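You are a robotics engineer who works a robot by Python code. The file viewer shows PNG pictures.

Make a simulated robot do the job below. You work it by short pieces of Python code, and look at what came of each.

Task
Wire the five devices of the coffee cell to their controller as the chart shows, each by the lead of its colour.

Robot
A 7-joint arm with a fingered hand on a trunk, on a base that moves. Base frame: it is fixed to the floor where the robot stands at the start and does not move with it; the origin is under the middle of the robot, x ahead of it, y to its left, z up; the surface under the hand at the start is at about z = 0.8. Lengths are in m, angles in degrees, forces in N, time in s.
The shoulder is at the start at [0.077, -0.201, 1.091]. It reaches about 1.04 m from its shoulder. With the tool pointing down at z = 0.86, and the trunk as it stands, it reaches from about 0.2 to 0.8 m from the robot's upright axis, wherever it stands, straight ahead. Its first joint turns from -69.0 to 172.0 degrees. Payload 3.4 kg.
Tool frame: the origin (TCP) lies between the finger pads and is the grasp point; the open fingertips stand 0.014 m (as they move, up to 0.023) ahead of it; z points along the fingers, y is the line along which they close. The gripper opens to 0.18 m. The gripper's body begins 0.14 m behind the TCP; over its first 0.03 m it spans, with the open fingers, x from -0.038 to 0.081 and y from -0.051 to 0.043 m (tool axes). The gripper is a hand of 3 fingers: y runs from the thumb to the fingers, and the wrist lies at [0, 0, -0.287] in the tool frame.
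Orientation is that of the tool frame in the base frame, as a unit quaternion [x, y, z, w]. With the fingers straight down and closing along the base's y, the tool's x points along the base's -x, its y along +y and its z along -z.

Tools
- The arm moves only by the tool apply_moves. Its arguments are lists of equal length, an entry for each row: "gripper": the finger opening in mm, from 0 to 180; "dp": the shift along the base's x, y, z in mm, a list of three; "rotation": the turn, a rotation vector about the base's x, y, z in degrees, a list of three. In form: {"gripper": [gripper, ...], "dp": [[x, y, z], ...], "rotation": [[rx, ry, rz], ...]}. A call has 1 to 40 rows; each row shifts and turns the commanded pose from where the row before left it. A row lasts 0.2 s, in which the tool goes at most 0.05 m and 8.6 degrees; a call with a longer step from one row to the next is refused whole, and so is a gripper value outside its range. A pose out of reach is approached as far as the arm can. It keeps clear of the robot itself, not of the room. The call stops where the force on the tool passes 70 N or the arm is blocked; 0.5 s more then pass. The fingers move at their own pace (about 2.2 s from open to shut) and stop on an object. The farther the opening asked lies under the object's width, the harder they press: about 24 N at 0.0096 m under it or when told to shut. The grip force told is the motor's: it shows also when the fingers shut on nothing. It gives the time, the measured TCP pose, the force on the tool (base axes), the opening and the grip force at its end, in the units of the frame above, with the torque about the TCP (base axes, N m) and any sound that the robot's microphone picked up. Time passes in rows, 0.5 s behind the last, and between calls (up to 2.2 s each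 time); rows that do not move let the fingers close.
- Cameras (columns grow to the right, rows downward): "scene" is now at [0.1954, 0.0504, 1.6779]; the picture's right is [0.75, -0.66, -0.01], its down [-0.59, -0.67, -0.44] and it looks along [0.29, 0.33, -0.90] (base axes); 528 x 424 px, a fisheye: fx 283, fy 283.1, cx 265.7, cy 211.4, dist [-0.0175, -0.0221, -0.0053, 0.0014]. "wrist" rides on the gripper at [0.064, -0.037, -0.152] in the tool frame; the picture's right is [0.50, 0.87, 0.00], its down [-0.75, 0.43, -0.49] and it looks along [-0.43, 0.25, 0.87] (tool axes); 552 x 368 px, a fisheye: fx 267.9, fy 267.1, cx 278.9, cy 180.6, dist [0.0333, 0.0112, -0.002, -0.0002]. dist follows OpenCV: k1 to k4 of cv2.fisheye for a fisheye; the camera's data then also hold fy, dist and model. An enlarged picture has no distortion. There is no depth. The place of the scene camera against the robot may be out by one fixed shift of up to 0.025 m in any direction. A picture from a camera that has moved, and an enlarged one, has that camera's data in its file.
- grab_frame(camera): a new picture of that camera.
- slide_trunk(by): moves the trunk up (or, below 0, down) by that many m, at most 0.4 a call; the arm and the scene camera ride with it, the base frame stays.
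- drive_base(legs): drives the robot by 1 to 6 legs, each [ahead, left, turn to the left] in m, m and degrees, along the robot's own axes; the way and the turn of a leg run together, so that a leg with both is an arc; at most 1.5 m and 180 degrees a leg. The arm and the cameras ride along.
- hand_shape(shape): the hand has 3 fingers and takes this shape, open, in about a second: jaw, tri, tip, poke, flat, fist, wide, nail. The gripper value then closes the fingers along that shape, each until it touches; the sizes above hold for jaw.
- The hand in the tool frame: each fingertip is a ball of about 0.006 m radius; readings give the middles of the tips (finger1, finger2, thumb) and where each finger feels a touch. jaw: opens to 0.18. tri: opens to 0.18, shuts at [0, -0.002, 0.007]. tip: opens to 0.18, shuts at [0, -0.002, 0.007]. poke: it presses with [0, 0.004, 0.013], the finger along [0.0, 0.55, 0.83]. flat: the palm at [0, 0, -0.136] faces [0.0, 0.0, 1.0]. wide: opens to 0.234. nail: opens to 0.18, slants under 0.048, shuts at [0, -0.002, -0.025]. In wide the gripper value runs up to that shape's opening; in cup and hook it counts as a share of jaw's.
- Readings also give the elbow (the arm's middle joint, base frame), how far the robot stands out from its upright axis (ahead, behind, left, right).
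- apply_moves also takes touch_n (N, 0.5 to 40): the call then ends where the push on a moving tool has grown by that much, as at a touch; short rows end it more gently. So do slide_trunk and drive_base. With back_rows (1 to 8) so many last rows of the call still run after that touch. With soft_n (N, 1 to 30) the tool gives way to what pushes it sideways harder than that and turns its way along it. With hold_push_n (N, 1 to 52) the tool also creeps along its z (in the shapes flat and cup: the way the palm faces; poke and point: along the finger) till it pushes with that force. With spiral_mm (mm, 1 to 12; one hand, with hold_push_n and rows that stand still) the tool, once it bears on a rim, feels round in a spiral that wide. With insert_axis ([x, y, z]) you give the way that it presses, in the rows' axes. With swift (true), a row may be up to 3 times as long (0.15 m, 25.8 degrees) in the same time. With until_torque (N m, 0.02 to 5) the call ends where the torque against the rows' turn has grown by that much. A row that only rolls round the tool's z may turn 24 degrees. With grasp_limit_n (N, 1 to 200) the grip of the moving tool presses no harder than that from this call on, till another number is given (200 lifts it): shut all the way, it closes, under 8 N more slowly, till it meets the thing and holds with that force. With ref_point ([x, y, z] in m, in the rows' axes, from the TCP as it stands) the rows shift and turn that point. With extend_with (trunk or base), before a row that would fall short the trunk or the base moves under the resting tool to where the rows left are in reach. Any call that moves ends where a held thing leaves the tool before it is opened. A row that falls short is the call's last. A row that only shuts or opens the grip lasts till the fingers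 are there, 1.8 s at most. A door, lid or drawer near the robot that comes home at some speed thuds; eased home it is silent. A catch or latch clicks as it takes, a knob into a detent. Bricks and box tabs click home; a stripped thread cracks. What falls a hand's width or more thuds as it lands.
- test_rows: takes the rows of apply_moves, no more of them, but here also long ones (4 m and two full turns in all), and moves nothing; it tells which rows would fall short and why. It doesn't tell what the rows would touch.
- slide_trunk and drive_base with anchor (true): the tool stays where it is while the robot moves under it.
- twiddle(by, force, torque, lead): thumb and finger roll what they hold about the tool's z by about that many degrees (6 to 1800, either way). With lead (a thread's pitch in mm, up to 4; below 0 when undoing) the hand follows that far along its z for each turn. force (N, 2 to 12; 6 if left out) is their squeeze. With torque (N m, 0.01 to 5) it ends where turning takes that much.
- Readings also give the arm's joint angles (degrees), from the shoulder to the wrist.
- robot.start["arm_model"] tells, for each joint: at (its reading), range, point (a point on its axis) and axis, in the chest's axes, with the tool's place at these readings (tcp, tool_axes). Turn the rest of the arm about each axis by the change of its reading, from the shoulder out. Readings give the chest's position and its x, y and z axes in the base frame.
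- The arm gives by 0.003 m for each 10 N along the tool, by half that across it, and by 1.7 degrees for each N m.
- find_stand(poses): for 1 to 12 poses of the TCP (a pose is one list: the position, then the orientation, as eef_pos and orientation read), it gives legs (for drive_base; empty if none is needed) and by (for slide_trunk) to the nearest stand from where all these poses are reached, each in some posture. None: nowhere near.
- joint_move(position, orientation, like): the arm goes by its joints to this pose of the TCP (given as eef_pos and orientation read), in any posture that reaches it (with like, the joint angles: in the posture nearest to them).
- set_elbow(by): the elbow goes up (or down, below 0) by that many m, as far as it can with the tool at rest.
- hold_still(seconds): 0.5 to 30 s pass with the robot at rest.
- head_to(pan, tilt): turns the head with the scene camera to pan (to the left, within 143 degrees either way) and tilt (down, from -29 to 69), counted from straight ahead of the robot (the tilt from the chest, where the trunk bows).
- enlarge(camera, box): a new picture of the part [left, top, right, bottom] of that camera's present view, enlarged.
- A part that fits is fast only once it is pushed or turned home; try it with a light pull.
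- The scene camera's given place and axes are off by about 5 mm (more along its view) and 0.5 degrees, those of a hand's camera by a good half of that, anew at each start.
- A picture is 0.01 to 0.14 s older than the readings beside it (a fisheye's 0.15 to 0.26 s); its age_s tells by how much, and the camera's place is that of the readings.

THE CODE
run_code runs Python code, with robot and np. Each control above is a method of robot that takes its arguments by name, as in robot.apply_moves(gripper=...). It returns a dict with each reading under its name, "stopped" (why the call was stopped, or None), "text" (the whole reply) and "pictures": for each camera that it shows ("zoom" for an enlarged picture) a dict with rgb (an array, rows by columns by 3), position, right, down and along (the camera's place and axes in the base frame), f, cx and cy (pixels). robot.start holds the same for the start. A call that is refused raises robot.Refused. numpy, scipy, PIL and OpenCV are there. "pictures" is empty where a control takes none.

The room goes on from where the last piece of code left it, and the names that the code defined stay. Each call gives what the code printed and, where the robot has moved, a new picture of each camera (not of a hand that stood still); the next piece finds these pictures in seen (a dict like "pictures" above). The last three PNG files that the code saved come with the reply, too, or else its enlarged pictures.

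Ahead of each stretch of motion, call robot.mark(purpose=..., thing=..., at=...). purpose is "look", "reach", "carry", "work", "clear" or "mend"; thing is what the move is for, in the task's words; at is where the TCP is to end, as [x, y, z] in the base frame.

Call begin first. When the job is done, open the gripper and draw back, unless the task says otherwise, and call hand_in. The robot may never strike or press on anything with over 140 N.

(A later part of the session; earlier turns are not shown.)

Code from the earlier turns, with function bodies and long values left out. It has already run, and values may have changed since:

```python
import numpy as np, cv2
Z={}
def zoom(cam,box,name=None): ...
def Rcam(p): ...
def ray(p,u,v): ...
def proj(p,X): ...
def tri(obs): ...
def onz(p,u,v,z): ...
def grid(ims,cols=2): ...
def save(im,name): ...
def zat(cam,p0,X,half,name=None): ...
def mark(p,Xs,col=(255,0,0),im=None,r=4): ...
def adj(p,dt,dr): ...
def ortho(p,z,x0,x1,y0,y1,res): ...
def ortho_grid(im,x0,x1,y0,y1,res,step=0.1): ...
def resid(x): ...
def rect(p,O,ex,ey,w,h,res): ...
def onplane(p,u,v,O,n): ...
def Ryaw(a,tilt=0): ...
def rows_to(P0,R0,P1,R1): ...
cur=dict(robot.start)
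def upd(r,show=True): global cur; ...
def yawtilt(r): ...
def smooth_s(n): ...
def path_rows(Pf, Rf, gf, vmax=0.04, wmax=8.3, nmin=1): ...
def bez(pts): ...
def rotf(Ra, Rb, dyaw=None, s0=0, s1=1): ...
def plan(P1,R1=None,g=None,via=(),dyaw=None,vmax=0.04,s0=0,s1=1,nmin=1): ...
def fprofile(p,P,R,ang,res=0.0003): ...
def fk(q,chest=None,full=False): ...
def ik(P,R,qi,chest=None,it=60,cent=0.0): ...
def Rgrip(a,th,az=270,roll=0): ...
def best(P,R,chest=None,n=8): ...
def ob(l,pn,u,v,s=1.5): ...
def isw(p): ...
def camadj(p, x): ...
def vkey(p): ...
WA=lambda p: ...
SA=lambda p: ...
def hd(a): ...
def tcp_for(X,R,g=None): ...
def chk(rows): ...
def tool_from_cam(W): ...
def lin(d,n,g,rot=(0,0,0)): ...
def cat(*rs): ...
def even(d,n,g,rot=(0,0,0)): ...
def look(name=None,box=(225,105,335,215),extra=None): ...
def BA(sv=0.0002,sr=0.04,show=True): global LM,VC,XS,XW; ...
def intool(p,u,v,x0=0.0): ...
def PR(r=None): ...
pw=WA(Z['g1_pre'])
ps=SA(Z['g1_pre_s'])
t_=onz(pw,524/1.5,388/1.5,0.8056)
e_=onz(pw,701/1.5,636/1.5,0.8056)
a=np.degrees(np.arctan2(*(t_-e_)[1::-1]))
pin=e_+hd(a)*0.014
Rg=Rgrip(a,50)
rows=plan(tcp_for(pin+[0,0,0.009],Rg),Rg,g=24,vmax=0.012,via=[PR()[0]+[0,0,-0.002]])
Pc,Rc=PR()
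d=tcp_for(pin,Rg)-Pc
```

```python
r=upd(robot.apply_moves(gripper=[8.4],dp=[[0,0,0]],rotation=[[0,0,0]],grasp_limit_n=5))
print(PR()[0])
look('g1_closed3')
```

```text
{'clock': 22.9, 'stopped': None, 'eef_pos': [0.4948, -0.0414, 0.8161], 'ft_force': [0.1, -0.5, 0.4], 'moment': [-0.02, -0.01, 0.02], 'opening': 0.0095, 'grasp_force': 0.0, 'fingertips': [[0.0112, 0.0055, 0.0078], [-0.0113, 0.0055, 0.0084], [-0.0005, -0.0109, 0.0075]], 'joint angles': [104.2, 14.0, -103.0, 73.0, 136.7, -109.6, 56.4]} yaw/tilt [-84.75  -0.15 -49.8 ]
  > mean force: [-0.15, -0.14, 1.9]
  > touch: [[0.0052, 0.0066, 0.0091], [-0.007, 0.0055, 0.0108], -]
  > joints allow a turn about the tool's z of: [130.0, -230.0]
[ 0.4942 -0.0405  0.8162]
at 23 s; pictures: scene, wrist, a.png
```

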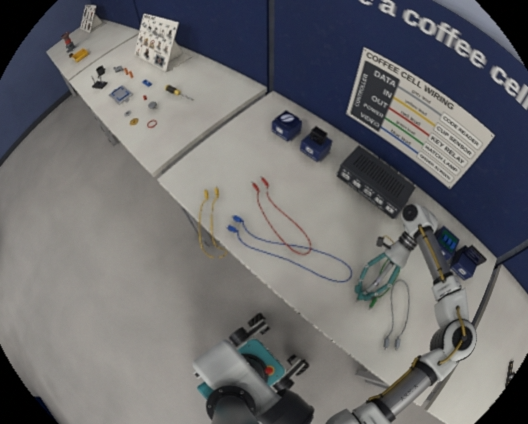

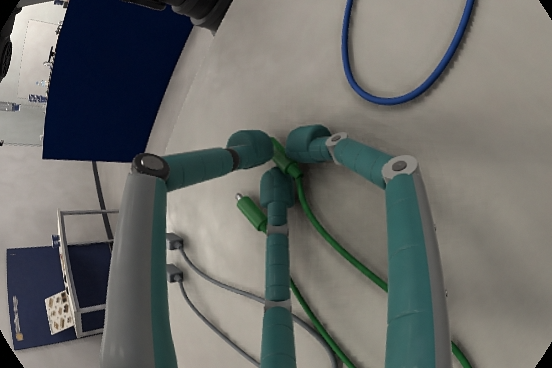

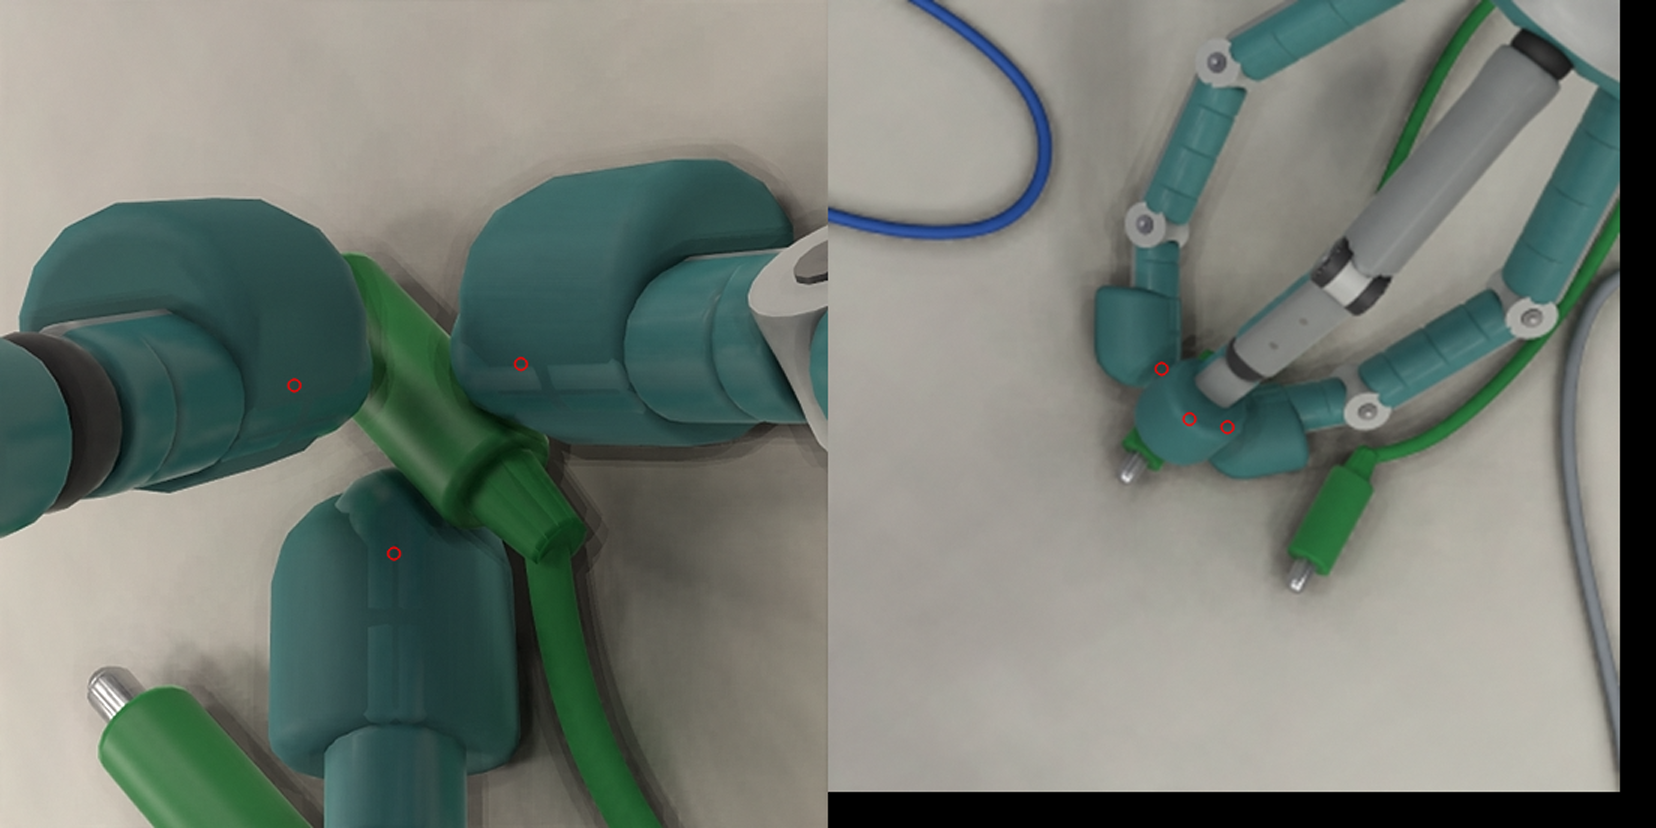

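```python
r=upd(robot.apply_moves(gripper=[0],dp=[[0,0,0]],rotation=[[0,0,0]],grasp_limit_n=4))
print(PR()[0])
look('g1_closed4')
```

```text
{'clock': 24.1, 'stopped': None, 'eef_pos': [0.4946, -0.0415, 0.8159], 'ft_force': [-1.4, -0.3, 1.8], 'moment': [-0.03, -0.02, 0.0], 'opening': 0.0081, 'grasp_force': 5.0, 'fingertips': [[0.0097, 0.004, 0.0075], [-0.0106, 0.0036, 0.0067], [0.0006, -0.0067, 0.0064]], 'joint angles': [104.1, 14.0, -103.0, 73.0, 136.7, -109.6, 56.4]} yaw/tilt [-84.93  -0.15 -49.73]
  > mean force: [0.42, -0.14, 1.51]
  > touch: [[0.0062, 0.0054, 0.0073], [-0.0047, 0.0056, 0.008], [0.0001, -0.003, 0.0092]]
  > joints allow a turn about the tool's z of: [130.0, -230.0]
[ 0.4941 -0.0407  0.8159]
at 24 s; pictures: scene, wrist, a.png
```

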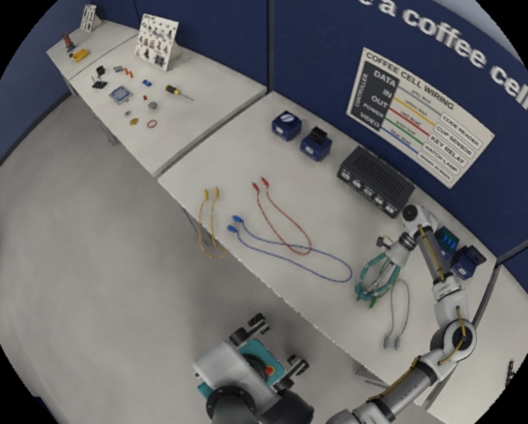

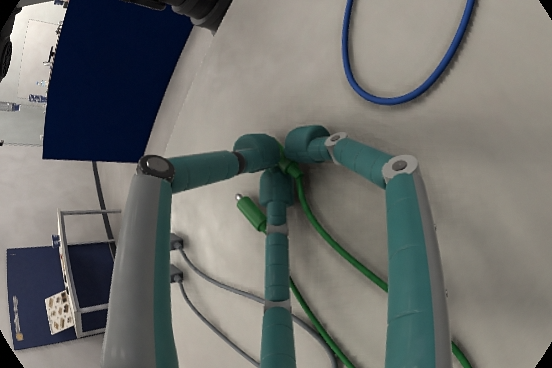

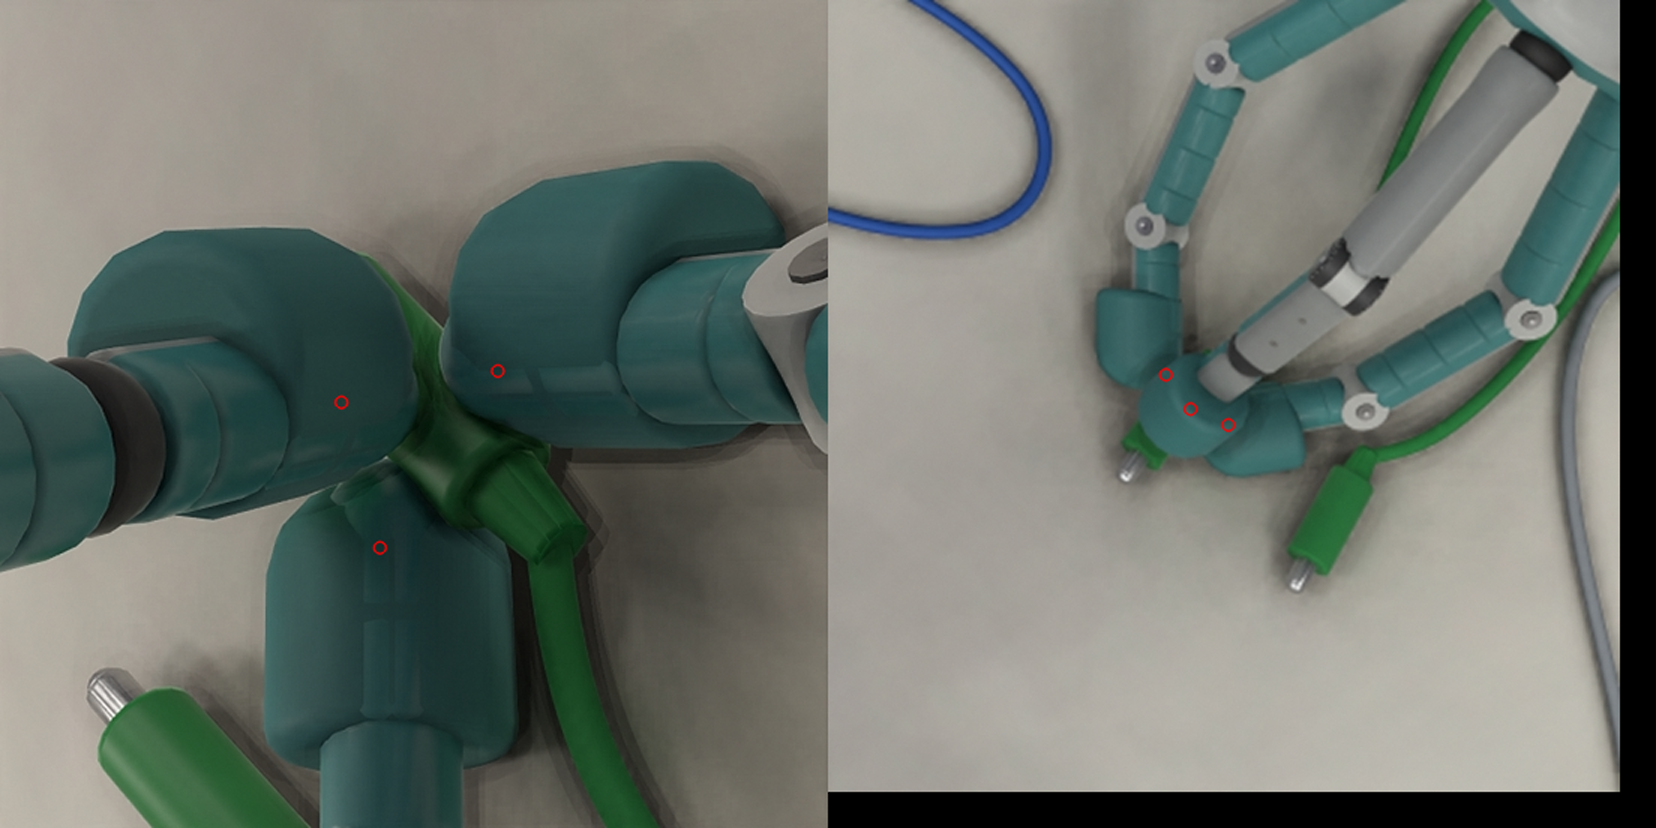

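```python
robot.mark(purpose='carry',thing='green lead plug to HATCH LAMP',at=[0.75,-0.045,0.855])
r=upd(robot.apply_moves(**lin([0,0,0.028],4,0)))
print(PR()[0])
look('g1_lift2')
```

```text
{'clock': 25.4, 'stopped': 'stopped in row 4: the held thing left the tool; the commanded pose is now the measured one', 'eef_pos': [0.4947, -0.0409, 0.8379], 'ft_force': [0.2, 0.1, 0.2], 'moment': [-0.01, 0.01, 0.01], 'opening': 0.0003, 'grasp_force': 4.0, 'fingertips': [[0.0065, 0.0041, 0.0082], [-0.006, 0.004, 0.0082], [0.0002, -0.0048, 0.008]], 'joint angles': [105.6, 14.5, -101.6, 73.6, 137.9, -111.1, 57.8]} yaw/tilt [-84.93  -0.32 -49.92]
  > joints allow a turn about the tool's z of: [130.0, -230.0]
  > stopped in row 4: the held thing left the tool; the commanded pose is now the measured one
[ 0.495  -0.039   0.8371]
at 25 s; pictures: scene, wrist, a.png
```

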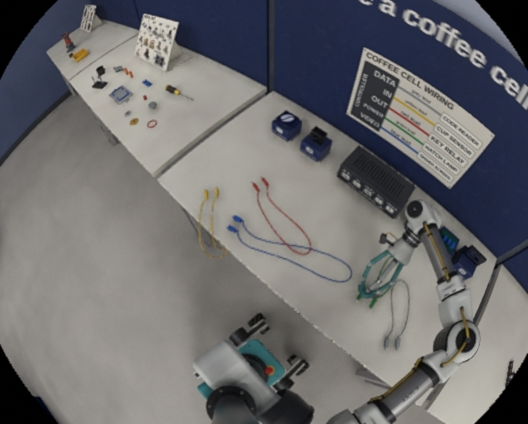

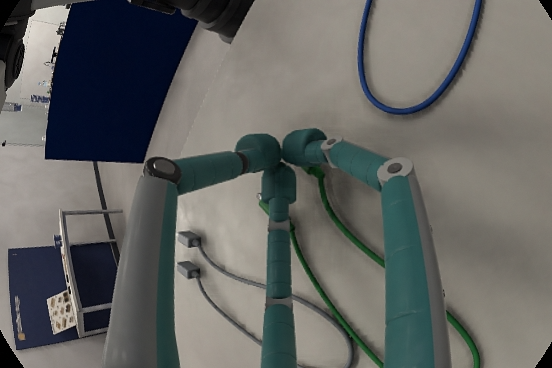

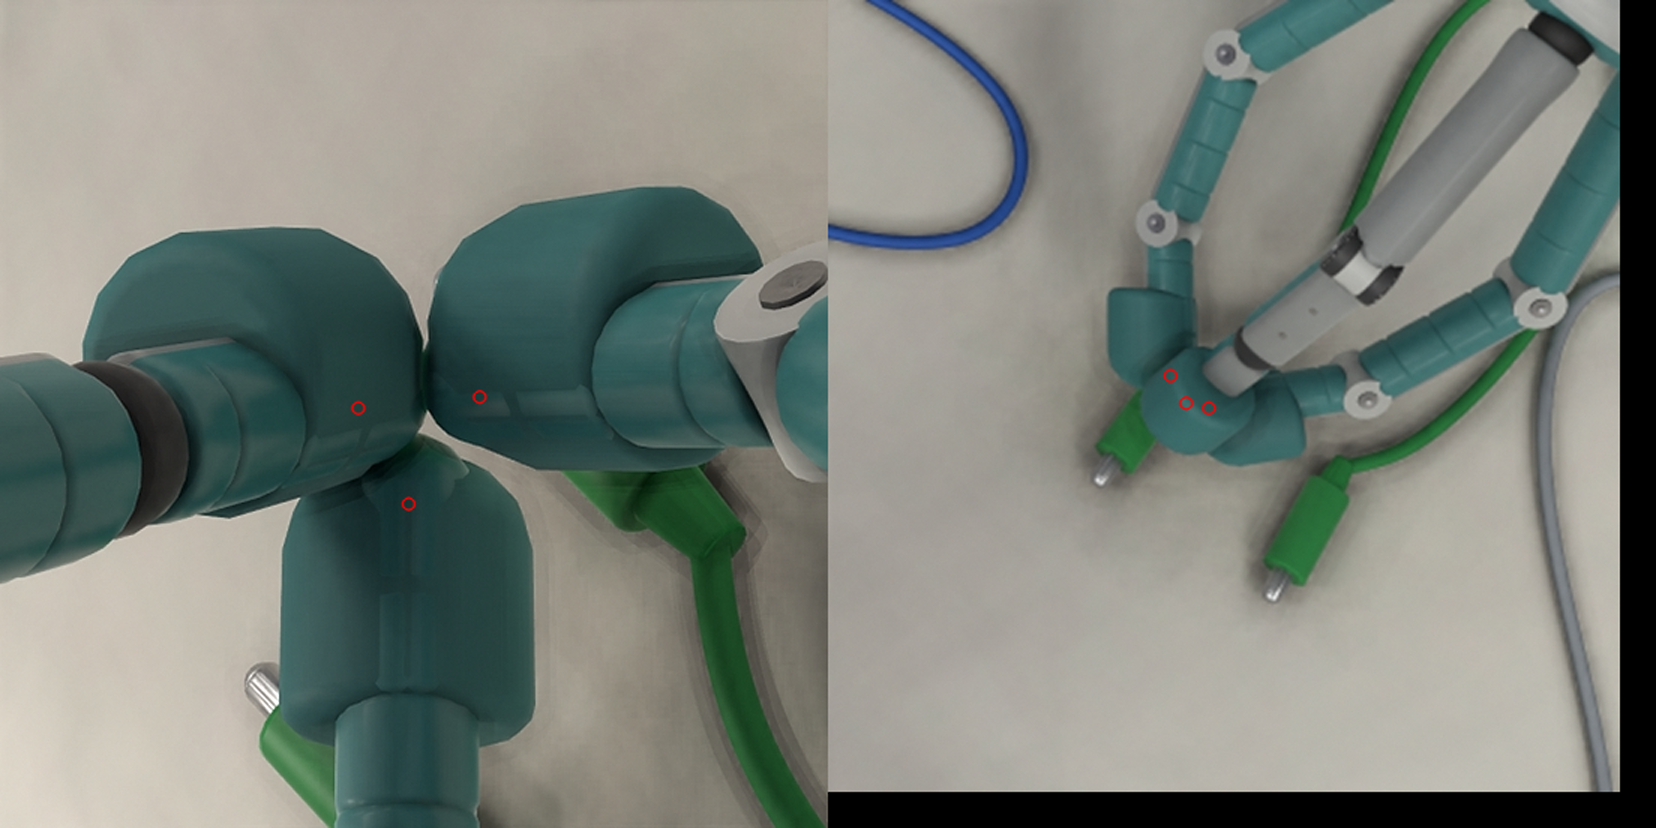

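```python
pw=WA(Z['g1_lift2']);ps=SA(Z['g1_lift2_s'])
e_=onz(pw,724/1.5,545/1.5,0.8056);t_s=onz(ps,(1097-828)/1.5,485/1.5,0.8056);n_s=onz(ps,(1270-828)/1.5,601/1.5,0.8056);n_w=onz(pw,252/1.5,668/1.5,0.8056)
t_=t_s+n_w-n_s
print(t_,e_,np.linalg.norm(t_-e_),n_w,n_s)
a=np.degrees(np.arctan2(*(t_-e_)[1::-1]));print(a);pin=e_+hd(a)*0.0145
AZ=30
def Gv(r=0.0133,az=None):
    az=AZ if az is None else az
    return np.array([-0.5*r*np.cos(np.radians(az)),-0.5*r*np.sin(np.radians(az)),0.0078])
G=Gv()
Rg=Rgrip(a,50,AZ)
robot.mark(purpose='mend',thing='green lead plug, grip again after it slipped',at=list(tcp_for(pin,Rg)))
Pa,Ra=PR();Pt=tcp_for(pin+[0,0,0.014],Rg)
rows=plan(Pt,Rg,g=24,vmax=0.012,via=[Pa+[0,0,0.02],Pt+[0,0,0.03]],s1=0.85)
if chk(rows):
    r=upd(robot.apply_moves(**rows,grasp_limit_n=8))
    print(PR()[0],Pt)
    look('g1_hov3',box=(225,105,345,225))
```

```text
[ 0.4618 -0.0382  0.8056] [ 0.5078 -0.0338  0.8056] 0.04626819508088599 [ 0.4737 -0.0892  0.8056] [ 0.4728 -0.092   0.8056]
-174.433888789932
19 rows: every row is in reach
{'clock': 29.5, 'stopped': None, 'eef_pos': [0.494, -0.0364, 0.8305], 'ft_force': [-0.4, -0.4, -0.4], 'moment': [-0.02, 0.01, 0.0], 'opening': 0.0233, 'grasp_force': 0.1, 'fingertips': [[0.0161, 0.009, 0.0062], [-0.0147, 0.0095, 0.0071], [0.0, -0.0182, 0.0073]], 'joint angles': [101.9, 14.6, -96.6, 73.1, 134.5, -113.5, -60.1]} yaw/tilt [47.62 41.91 30.97]
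  > joints allow a turn about the tool's z of: [250.0, -110.0]
[ 0.4946 -0.0364  0.8312] [ 0.4951 -0.035   0.8297]
at 30 s; pictures: scene, wrist, a.png
```

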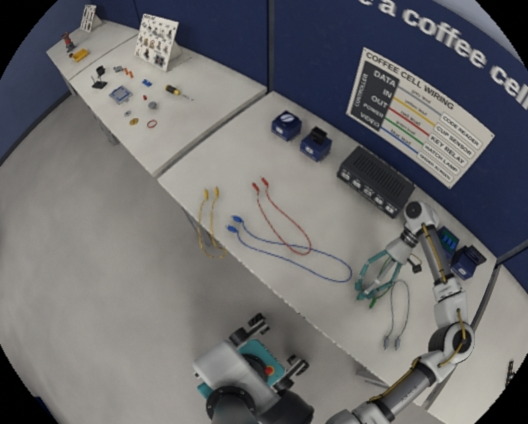

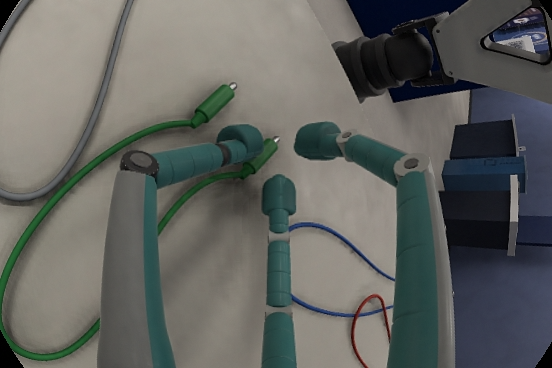

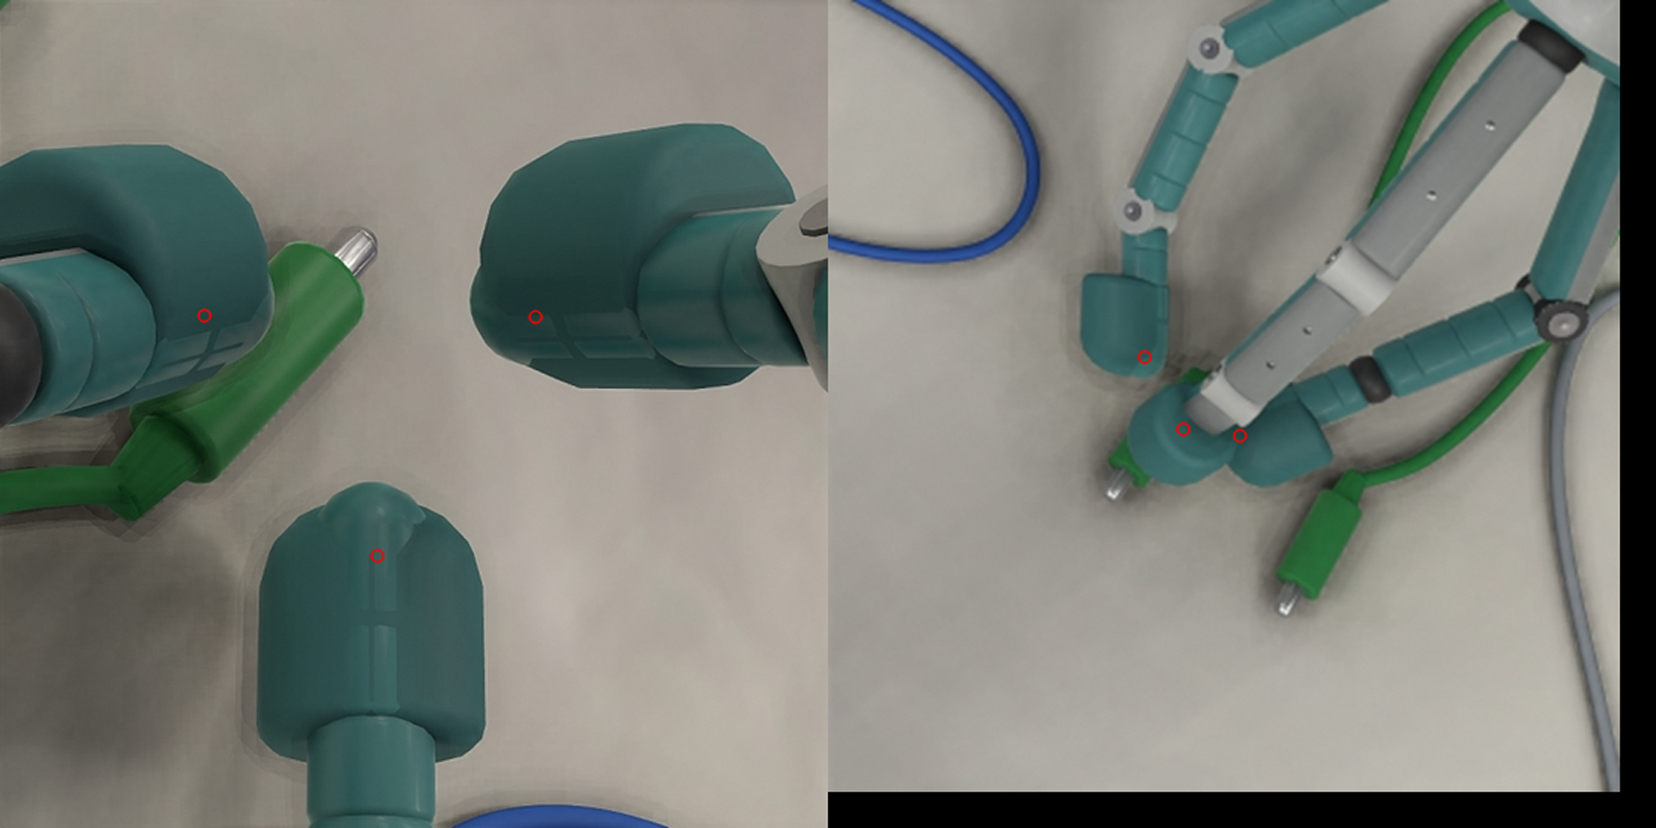

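```python
pw=WA(Z['g1_hov3']);Pc,Rc=tool_from_cam(Z['g1_hov3'])
t_=onz(pw,372/1.5,232/1.5,0.8056);e_=onz(pw,120/1.5,497/1.5,0.8056)
print(t_,e_,np.linalg.norm(t_-e_),onz(WA(seen['wrist']),237,84,0.8056))
a=np.degrees(np.arctan2(*(t_-e_)[1::-1]));print(a);pin=e_+hd(a)*0.0145
d=tcp_for(pin,Rc)-Pc;print(d)
r=upd(robot.apply_moves(**cat(even([d[0],d[1],-0.008],2,24),even([0,0,-0.01],5,24)),touch_n=2.5))
print(PR()[0],tcp_for(pin,Rc))
look('g1_down3')
```

```text
[ 0.4602 -0.0432  0.8056] [ 0.5065 -0.0386  0.8056] 0.04659236530143121 [ 0.4719 -0.0935  0.8056]
-174.3198756977062
[-0.0007 -0.0034 -0.0155]
{'clock': 31.2, 'stopped': "stopped in row 6: the force on the tool changed by as much as was asked; the commanded pose now lies on the row's line, as far along as the tool got", 'eef_pos': [0.4933, -0.0399, 0.8195], 'ft_force': [0.3, -0.6, 0.6], 'moment': [0.01, -0.05, 0.01], 'opening': 0.0254, 'grasp_force': 0.1, 'fingertips': [[0.0161, 0.009, 0.0062], [-0.0161, 0.0087, 0.0071], [0.0, -0.0182, 0.0073]], 'joint angles': [100.8, 14.9, -96.7, 73.4, 133.3, -113.0, -60.5]} yaw/tilt [47.25 41.88 30.78]
  > touch: [-, -, [-0.0039, -0.0198, 0.0143]]
  > joints allow a turn about the tool's z of: [250.0, -110.0]
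  > stopped in row 6: the force on the tool changed by as much as was asked; the commanded pose now lies on the row's line, as far along as the tool got
[ 0.4931 -0.0398  0.82  ] [ 0.4939 -0.0398  0.8157]
at 31 s; pictures: scene, wrist, a.png
```

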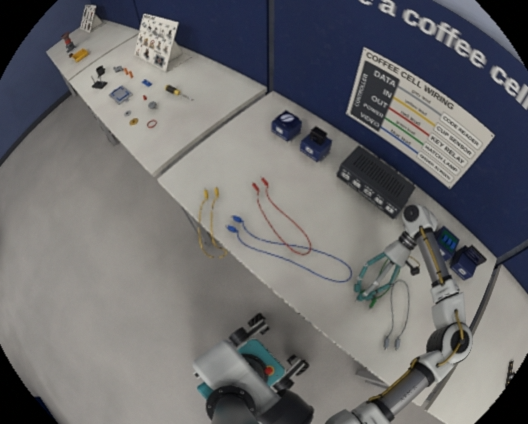

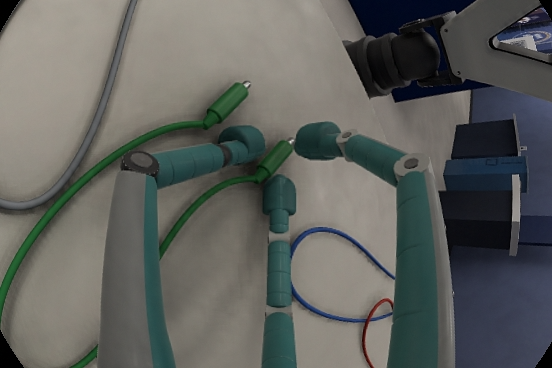

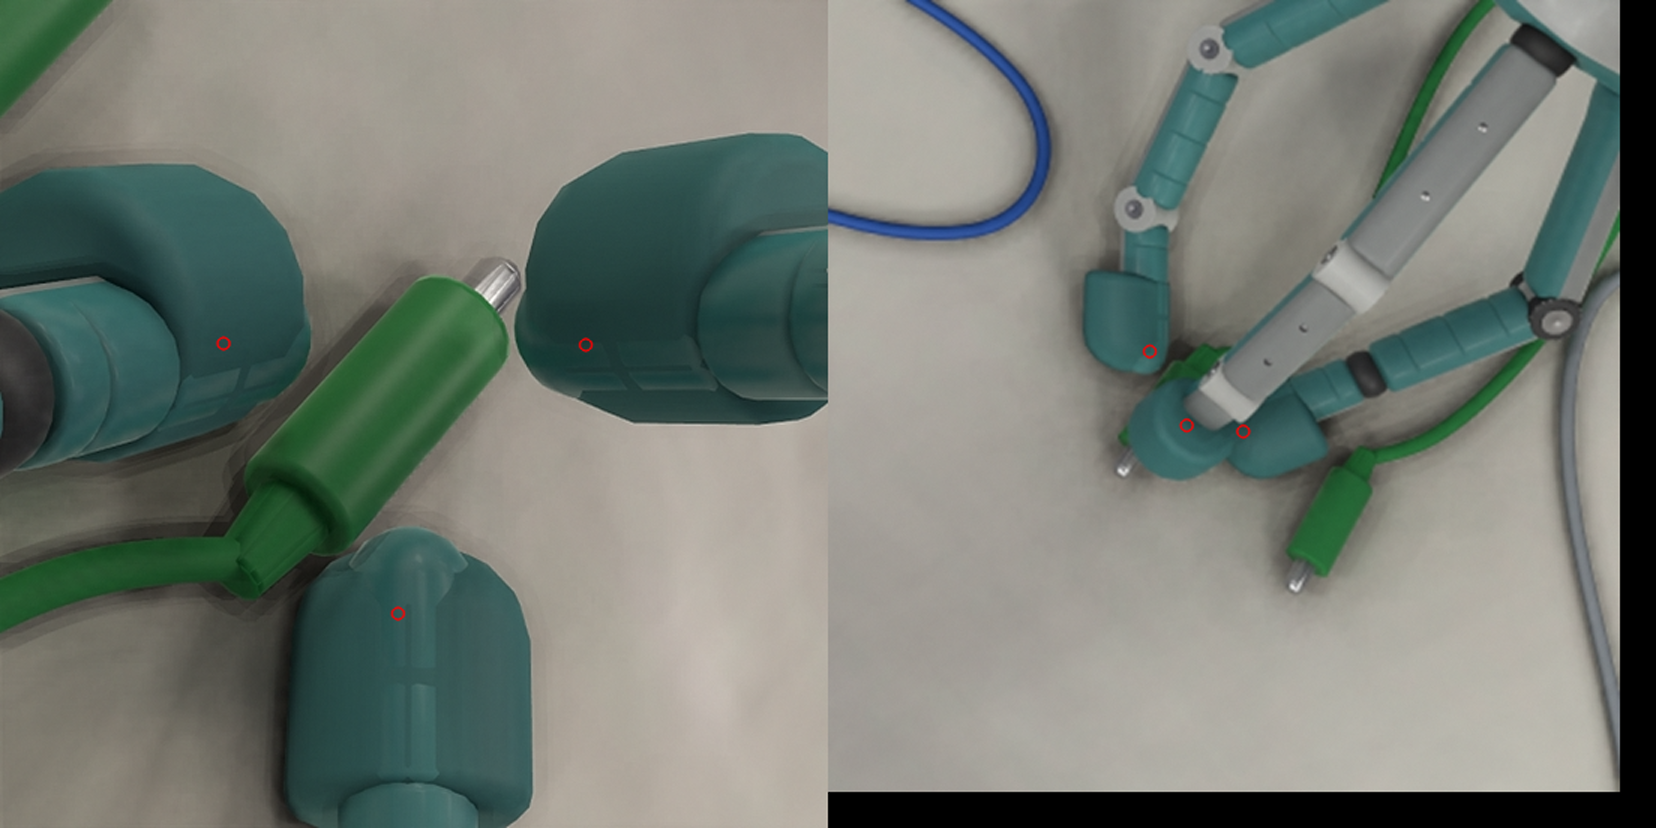

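```python
r=upd(robot.apply_moves(gripper=[18,13,13,9.5],dp=[[0,0,-1.4],[0,0,-1.0],[0,0,-0.2],[0,0,0]],rotation=[[0,0,0]]*4,grasp_limit_n=8))
print(PR()[0])
look('g1_closed5')
```

```text
{'clock': 32.6, 'stopped': None, 'eef_pos': [0.4937, -0.0401, 0.8172], 'ft_force': [-0.5, -0.3, 0.9], 'moment': [-0.04, 0.02, 0.0], 'opening': 0.016, 'grasp_force': 6.6, 'fingertips': [[0.0039, 0.0025, 0.0039], [-0.0073, 0.0067, 0.0056], [-0.0005, -0.0125, 0.0062]], 'joint angles': [100.5, 15.0, -96.7, 73.4, 133.0, -112.9, -60.6]} yaw/tilt [47.25 41.88 30.78]
  > touch: [[-0.0007, 0.0011, 0.0074], [-0.0056, 0.0025, 0.0064], [-0.002, -0.0098, 0.0066]]
  > joints allow a turn about the tool's z of: [250.0, -110.0]
[ 0.4936 -0.0406  0.817 ]
at 33 s; pictures: scene, wrist, a.png
```

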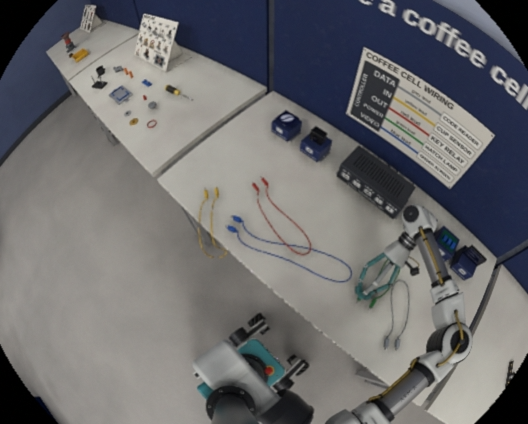

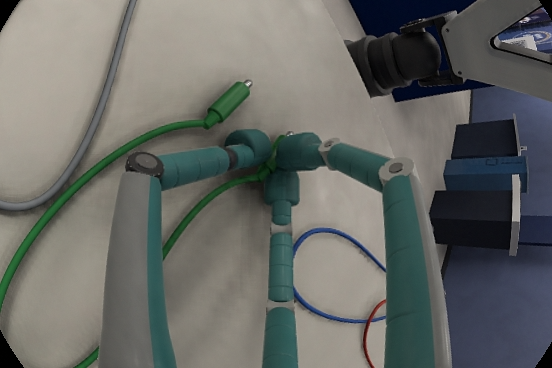

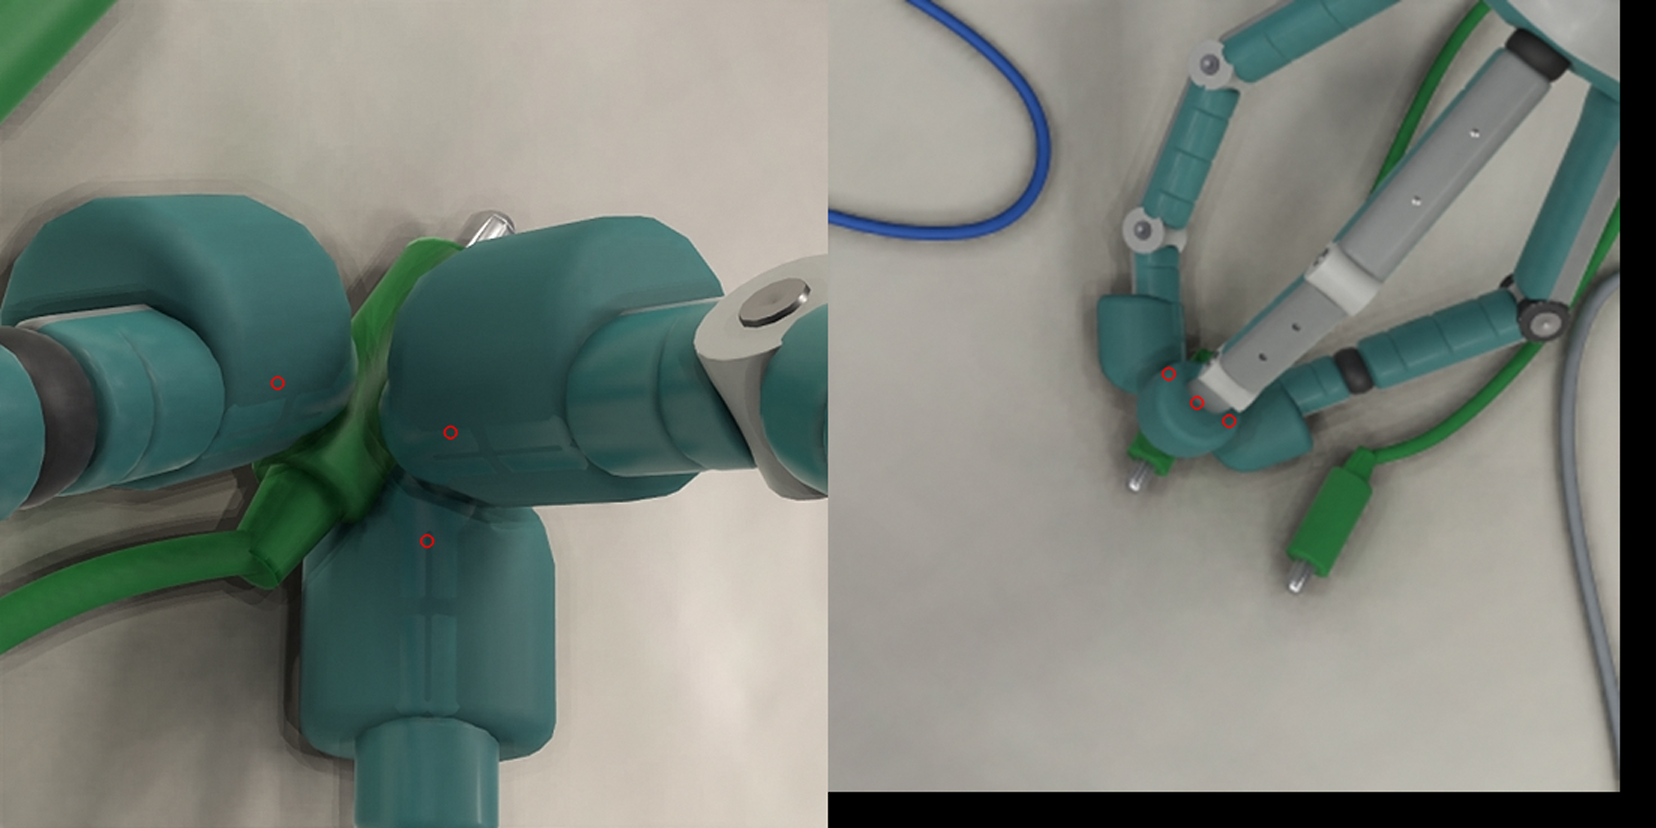

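```python
robot.mark(purpose='carry',thing='green lead plug to HATCH LAMP',at=[0.75,-0.045,0.855])
r=upd(robot.apply_moves(**lin([0,0,0.018],4,9.5)))
print(PR()[0])
look('g1_lift3')
```

```text
{'clock': 34.0, 'stopped': 'stopped in row 4: the held thing left the tool; the commanded pose is now the measured one', 'eef_pos': [0.4942, -0.0391, 0.8301], 'ft_force': [-0.1, 0.2, 0.0], 'moment': [0.01, -0.01, -0.03], 'opening': 0.0102, 'grasp_force': 0.1, 'fingertips': [[0.0094, 0.0059, 0.0071], [-0.0082, 0.006, 0.0067], [0.0, -0.0107, 0.0073]], 'joint angles': [101.3, 15.3, -95.6, 73.8, 133.8, -113.8, -59.5]} yaw/tilt [47.53 41.9  31.06]
  > joints allow a turn about the tool's z of: [250.0, -110.0]
  > stopped in row 4: the held thing left the tool; the commanded pose is now the measured one
[ 0.4931 -0.0399  0.8304]
at 34 s; pictures: scene, wrist, a.png
```

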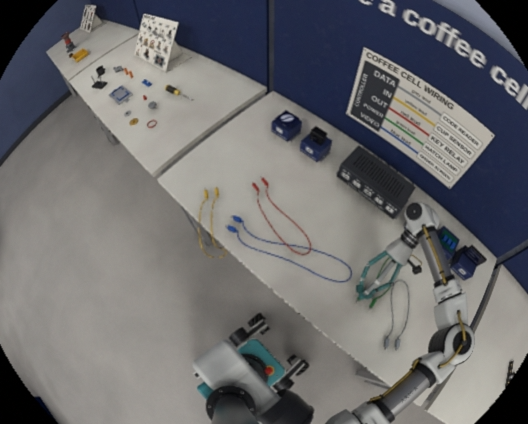

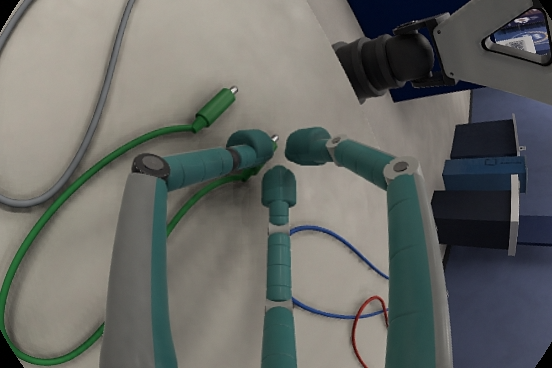

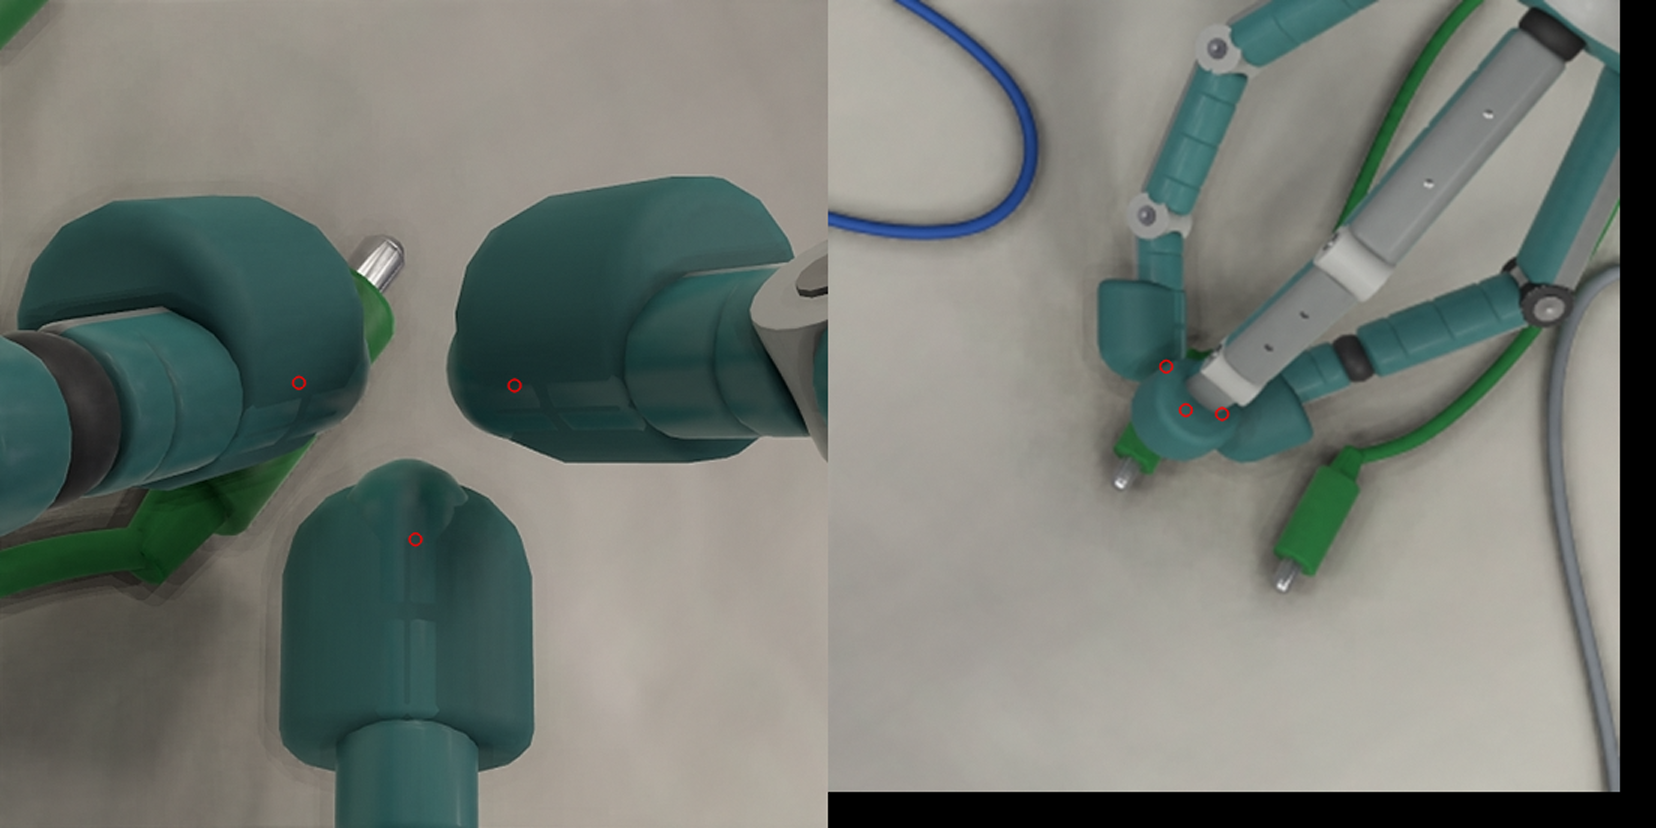

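```python
pw=WA(Z['g1_lift3']);Pc,Rc=tool_from_cam(Z['g1_lift3'])
t_=onz(pw,392/1.5,238/1.5,0.8056);e_=onz(pw,147/1.5,562/1.5,0.8056)
a=np.degrees(np.arctan2(*(t_-e_)[1::-1]));pin=e_+hd(a)*0.0155
print(t_,e_,np.linalg.norm(t_-e_),a)
Rg=Rgrip(a,51,AZ);d=tcp_for(pin,Rg)-Pc;print(d)
rv=np.degrees((Rg*Rc.inv()).as_rotvec());print(rv)
robot.mark(purpose='mend',thing='green lead plug, grip again after it slipped',at=list(tcp_for(pin,Rg)))
rows=cat(even([d[0],d[1],0],2,22,rv),even([0,0,-0.007],2,22),even([0,0,-0.009],5,22))
if chk(rows):
    r=upd(robot.apply_moves(**rows,touch_n=2.5))
    print(PR()[0],tcp_for(pin,Rg))
    look('g1_down4')
```

```text
[ 0.4603 -0.0492  0.8056] [ 0.5051 -0.0399  0.8056] 0.045797811033029455 -168.32501211372508
[-0.0013 -0.0027 -0.0147]
[0.0732 0.5926 6.2668]
9 rows: every row is in reach
{'clock': 36.3, 'stopped': "stopped in row 9: the force on the tool changed by as much as was asked; the commanded pose now lies on the row's line, as far along as the tool got", 'eef_pos': [0.4918, -0.0437, 0.819], 'ft_force': [-0.4, 0.7, 1.3], 'moment': [0.0, -0.01, 0.0], 'opening': 0.0204, 'grasp_force': 0.1, 'fingertips': [[0.0146, 0.0086, 0.0083], [-0.0156, 0.0083, 0.0067], [0.0001, -0.0157, 0.0067]], 'joint angles': [104.6, 11.1, -104.3, 71.5, 136.0, -112.7, -68.3]} yaw/tilt [54.12 42.38 31.48]
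  > touch: [-, -, [-0.0044, -0.0187, 0.0138]]
  > joints allow a turn about the tool's z of: [260.0, -100.0]
  > stopped in row 9: the force on the tool changed by as much as was asked; the commanded pose now lies on the row's line, as far along as the tool got
[ 0.4935 -0.0412  0.818 ] [ 0.4918 -0.0426  0.8157]
at 36 s; pictures: scene, wrist, a.png
```

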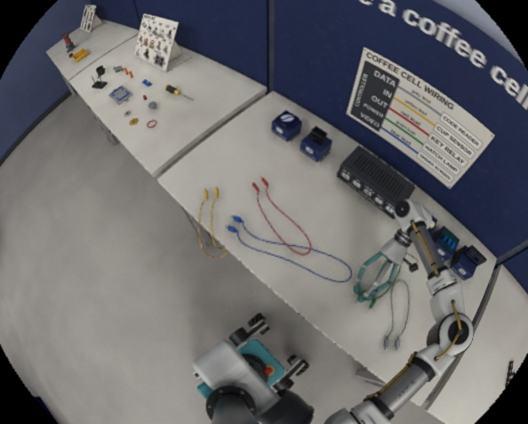

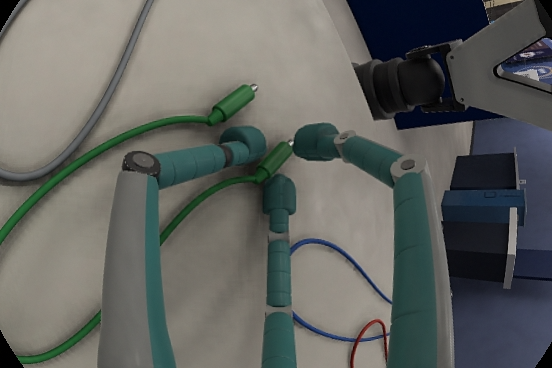

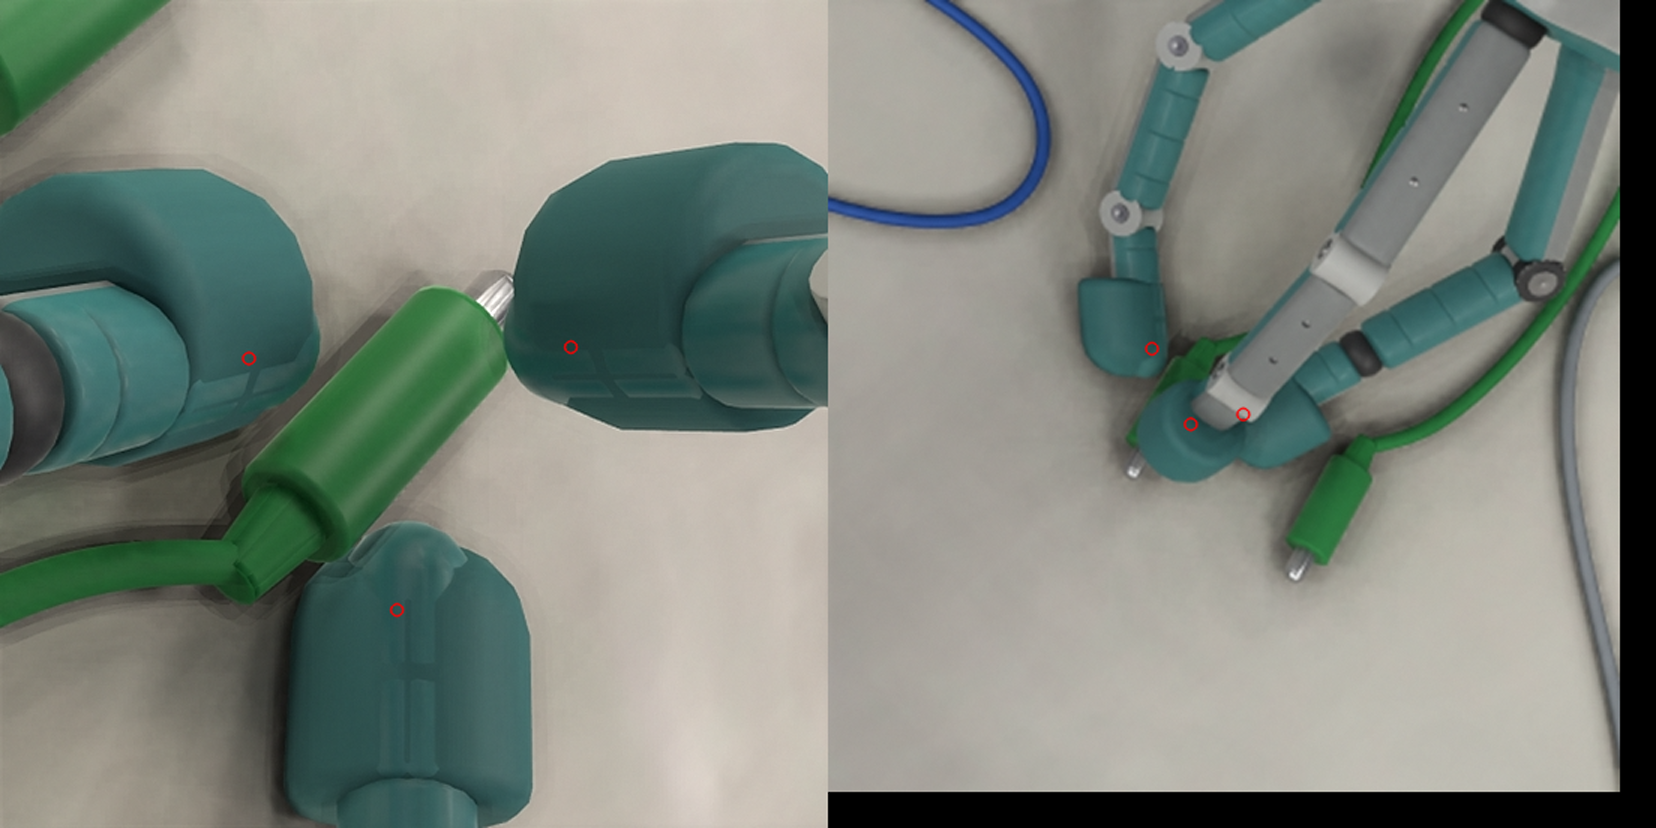

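```python
r=upd(robot.apply_moves(gripper=[16,16,11.5],dp=[[0,0,-1.2],[0,0,-0.5],[0,0,0]],rotation=[[0,0,0]]*3,grasp_limit_n=2))
print(PR()[0])
look('g1_closed6')
```

```text
{'clock': 37.6, 'stopped': None, 'eef_pos': [0.4914, -0.0424, 0.8179], 'ft_force': [-0.1, 0.2, -0.4], 'moment': [0.01, 0.0, 0.01], 'opening': 0.015, 'grasp_force': 1.8, 'fingertips': [[0.0073, 0.004, 0.0063], [-0.0106, 0.0063, 0.007], [0.0002, -0.0126, 0.0059]], 'joint angles': [104.5, 11.2, -104.3, 71.8, 135.9, -112.5, -68.3]} yaw/tilt [54.06 42.29 31.4 ]
  > touch: [-, [-0.0082, 0.0019, 0.0069], [-0.0033, -0.0083, 0.0069]]
  > joints allow a turn about the tool's z of: [260.0, -100.0]
[ 0.4917 -0.042   0.8166]
at 38 s; pictures: scene, wrist, a.png
```

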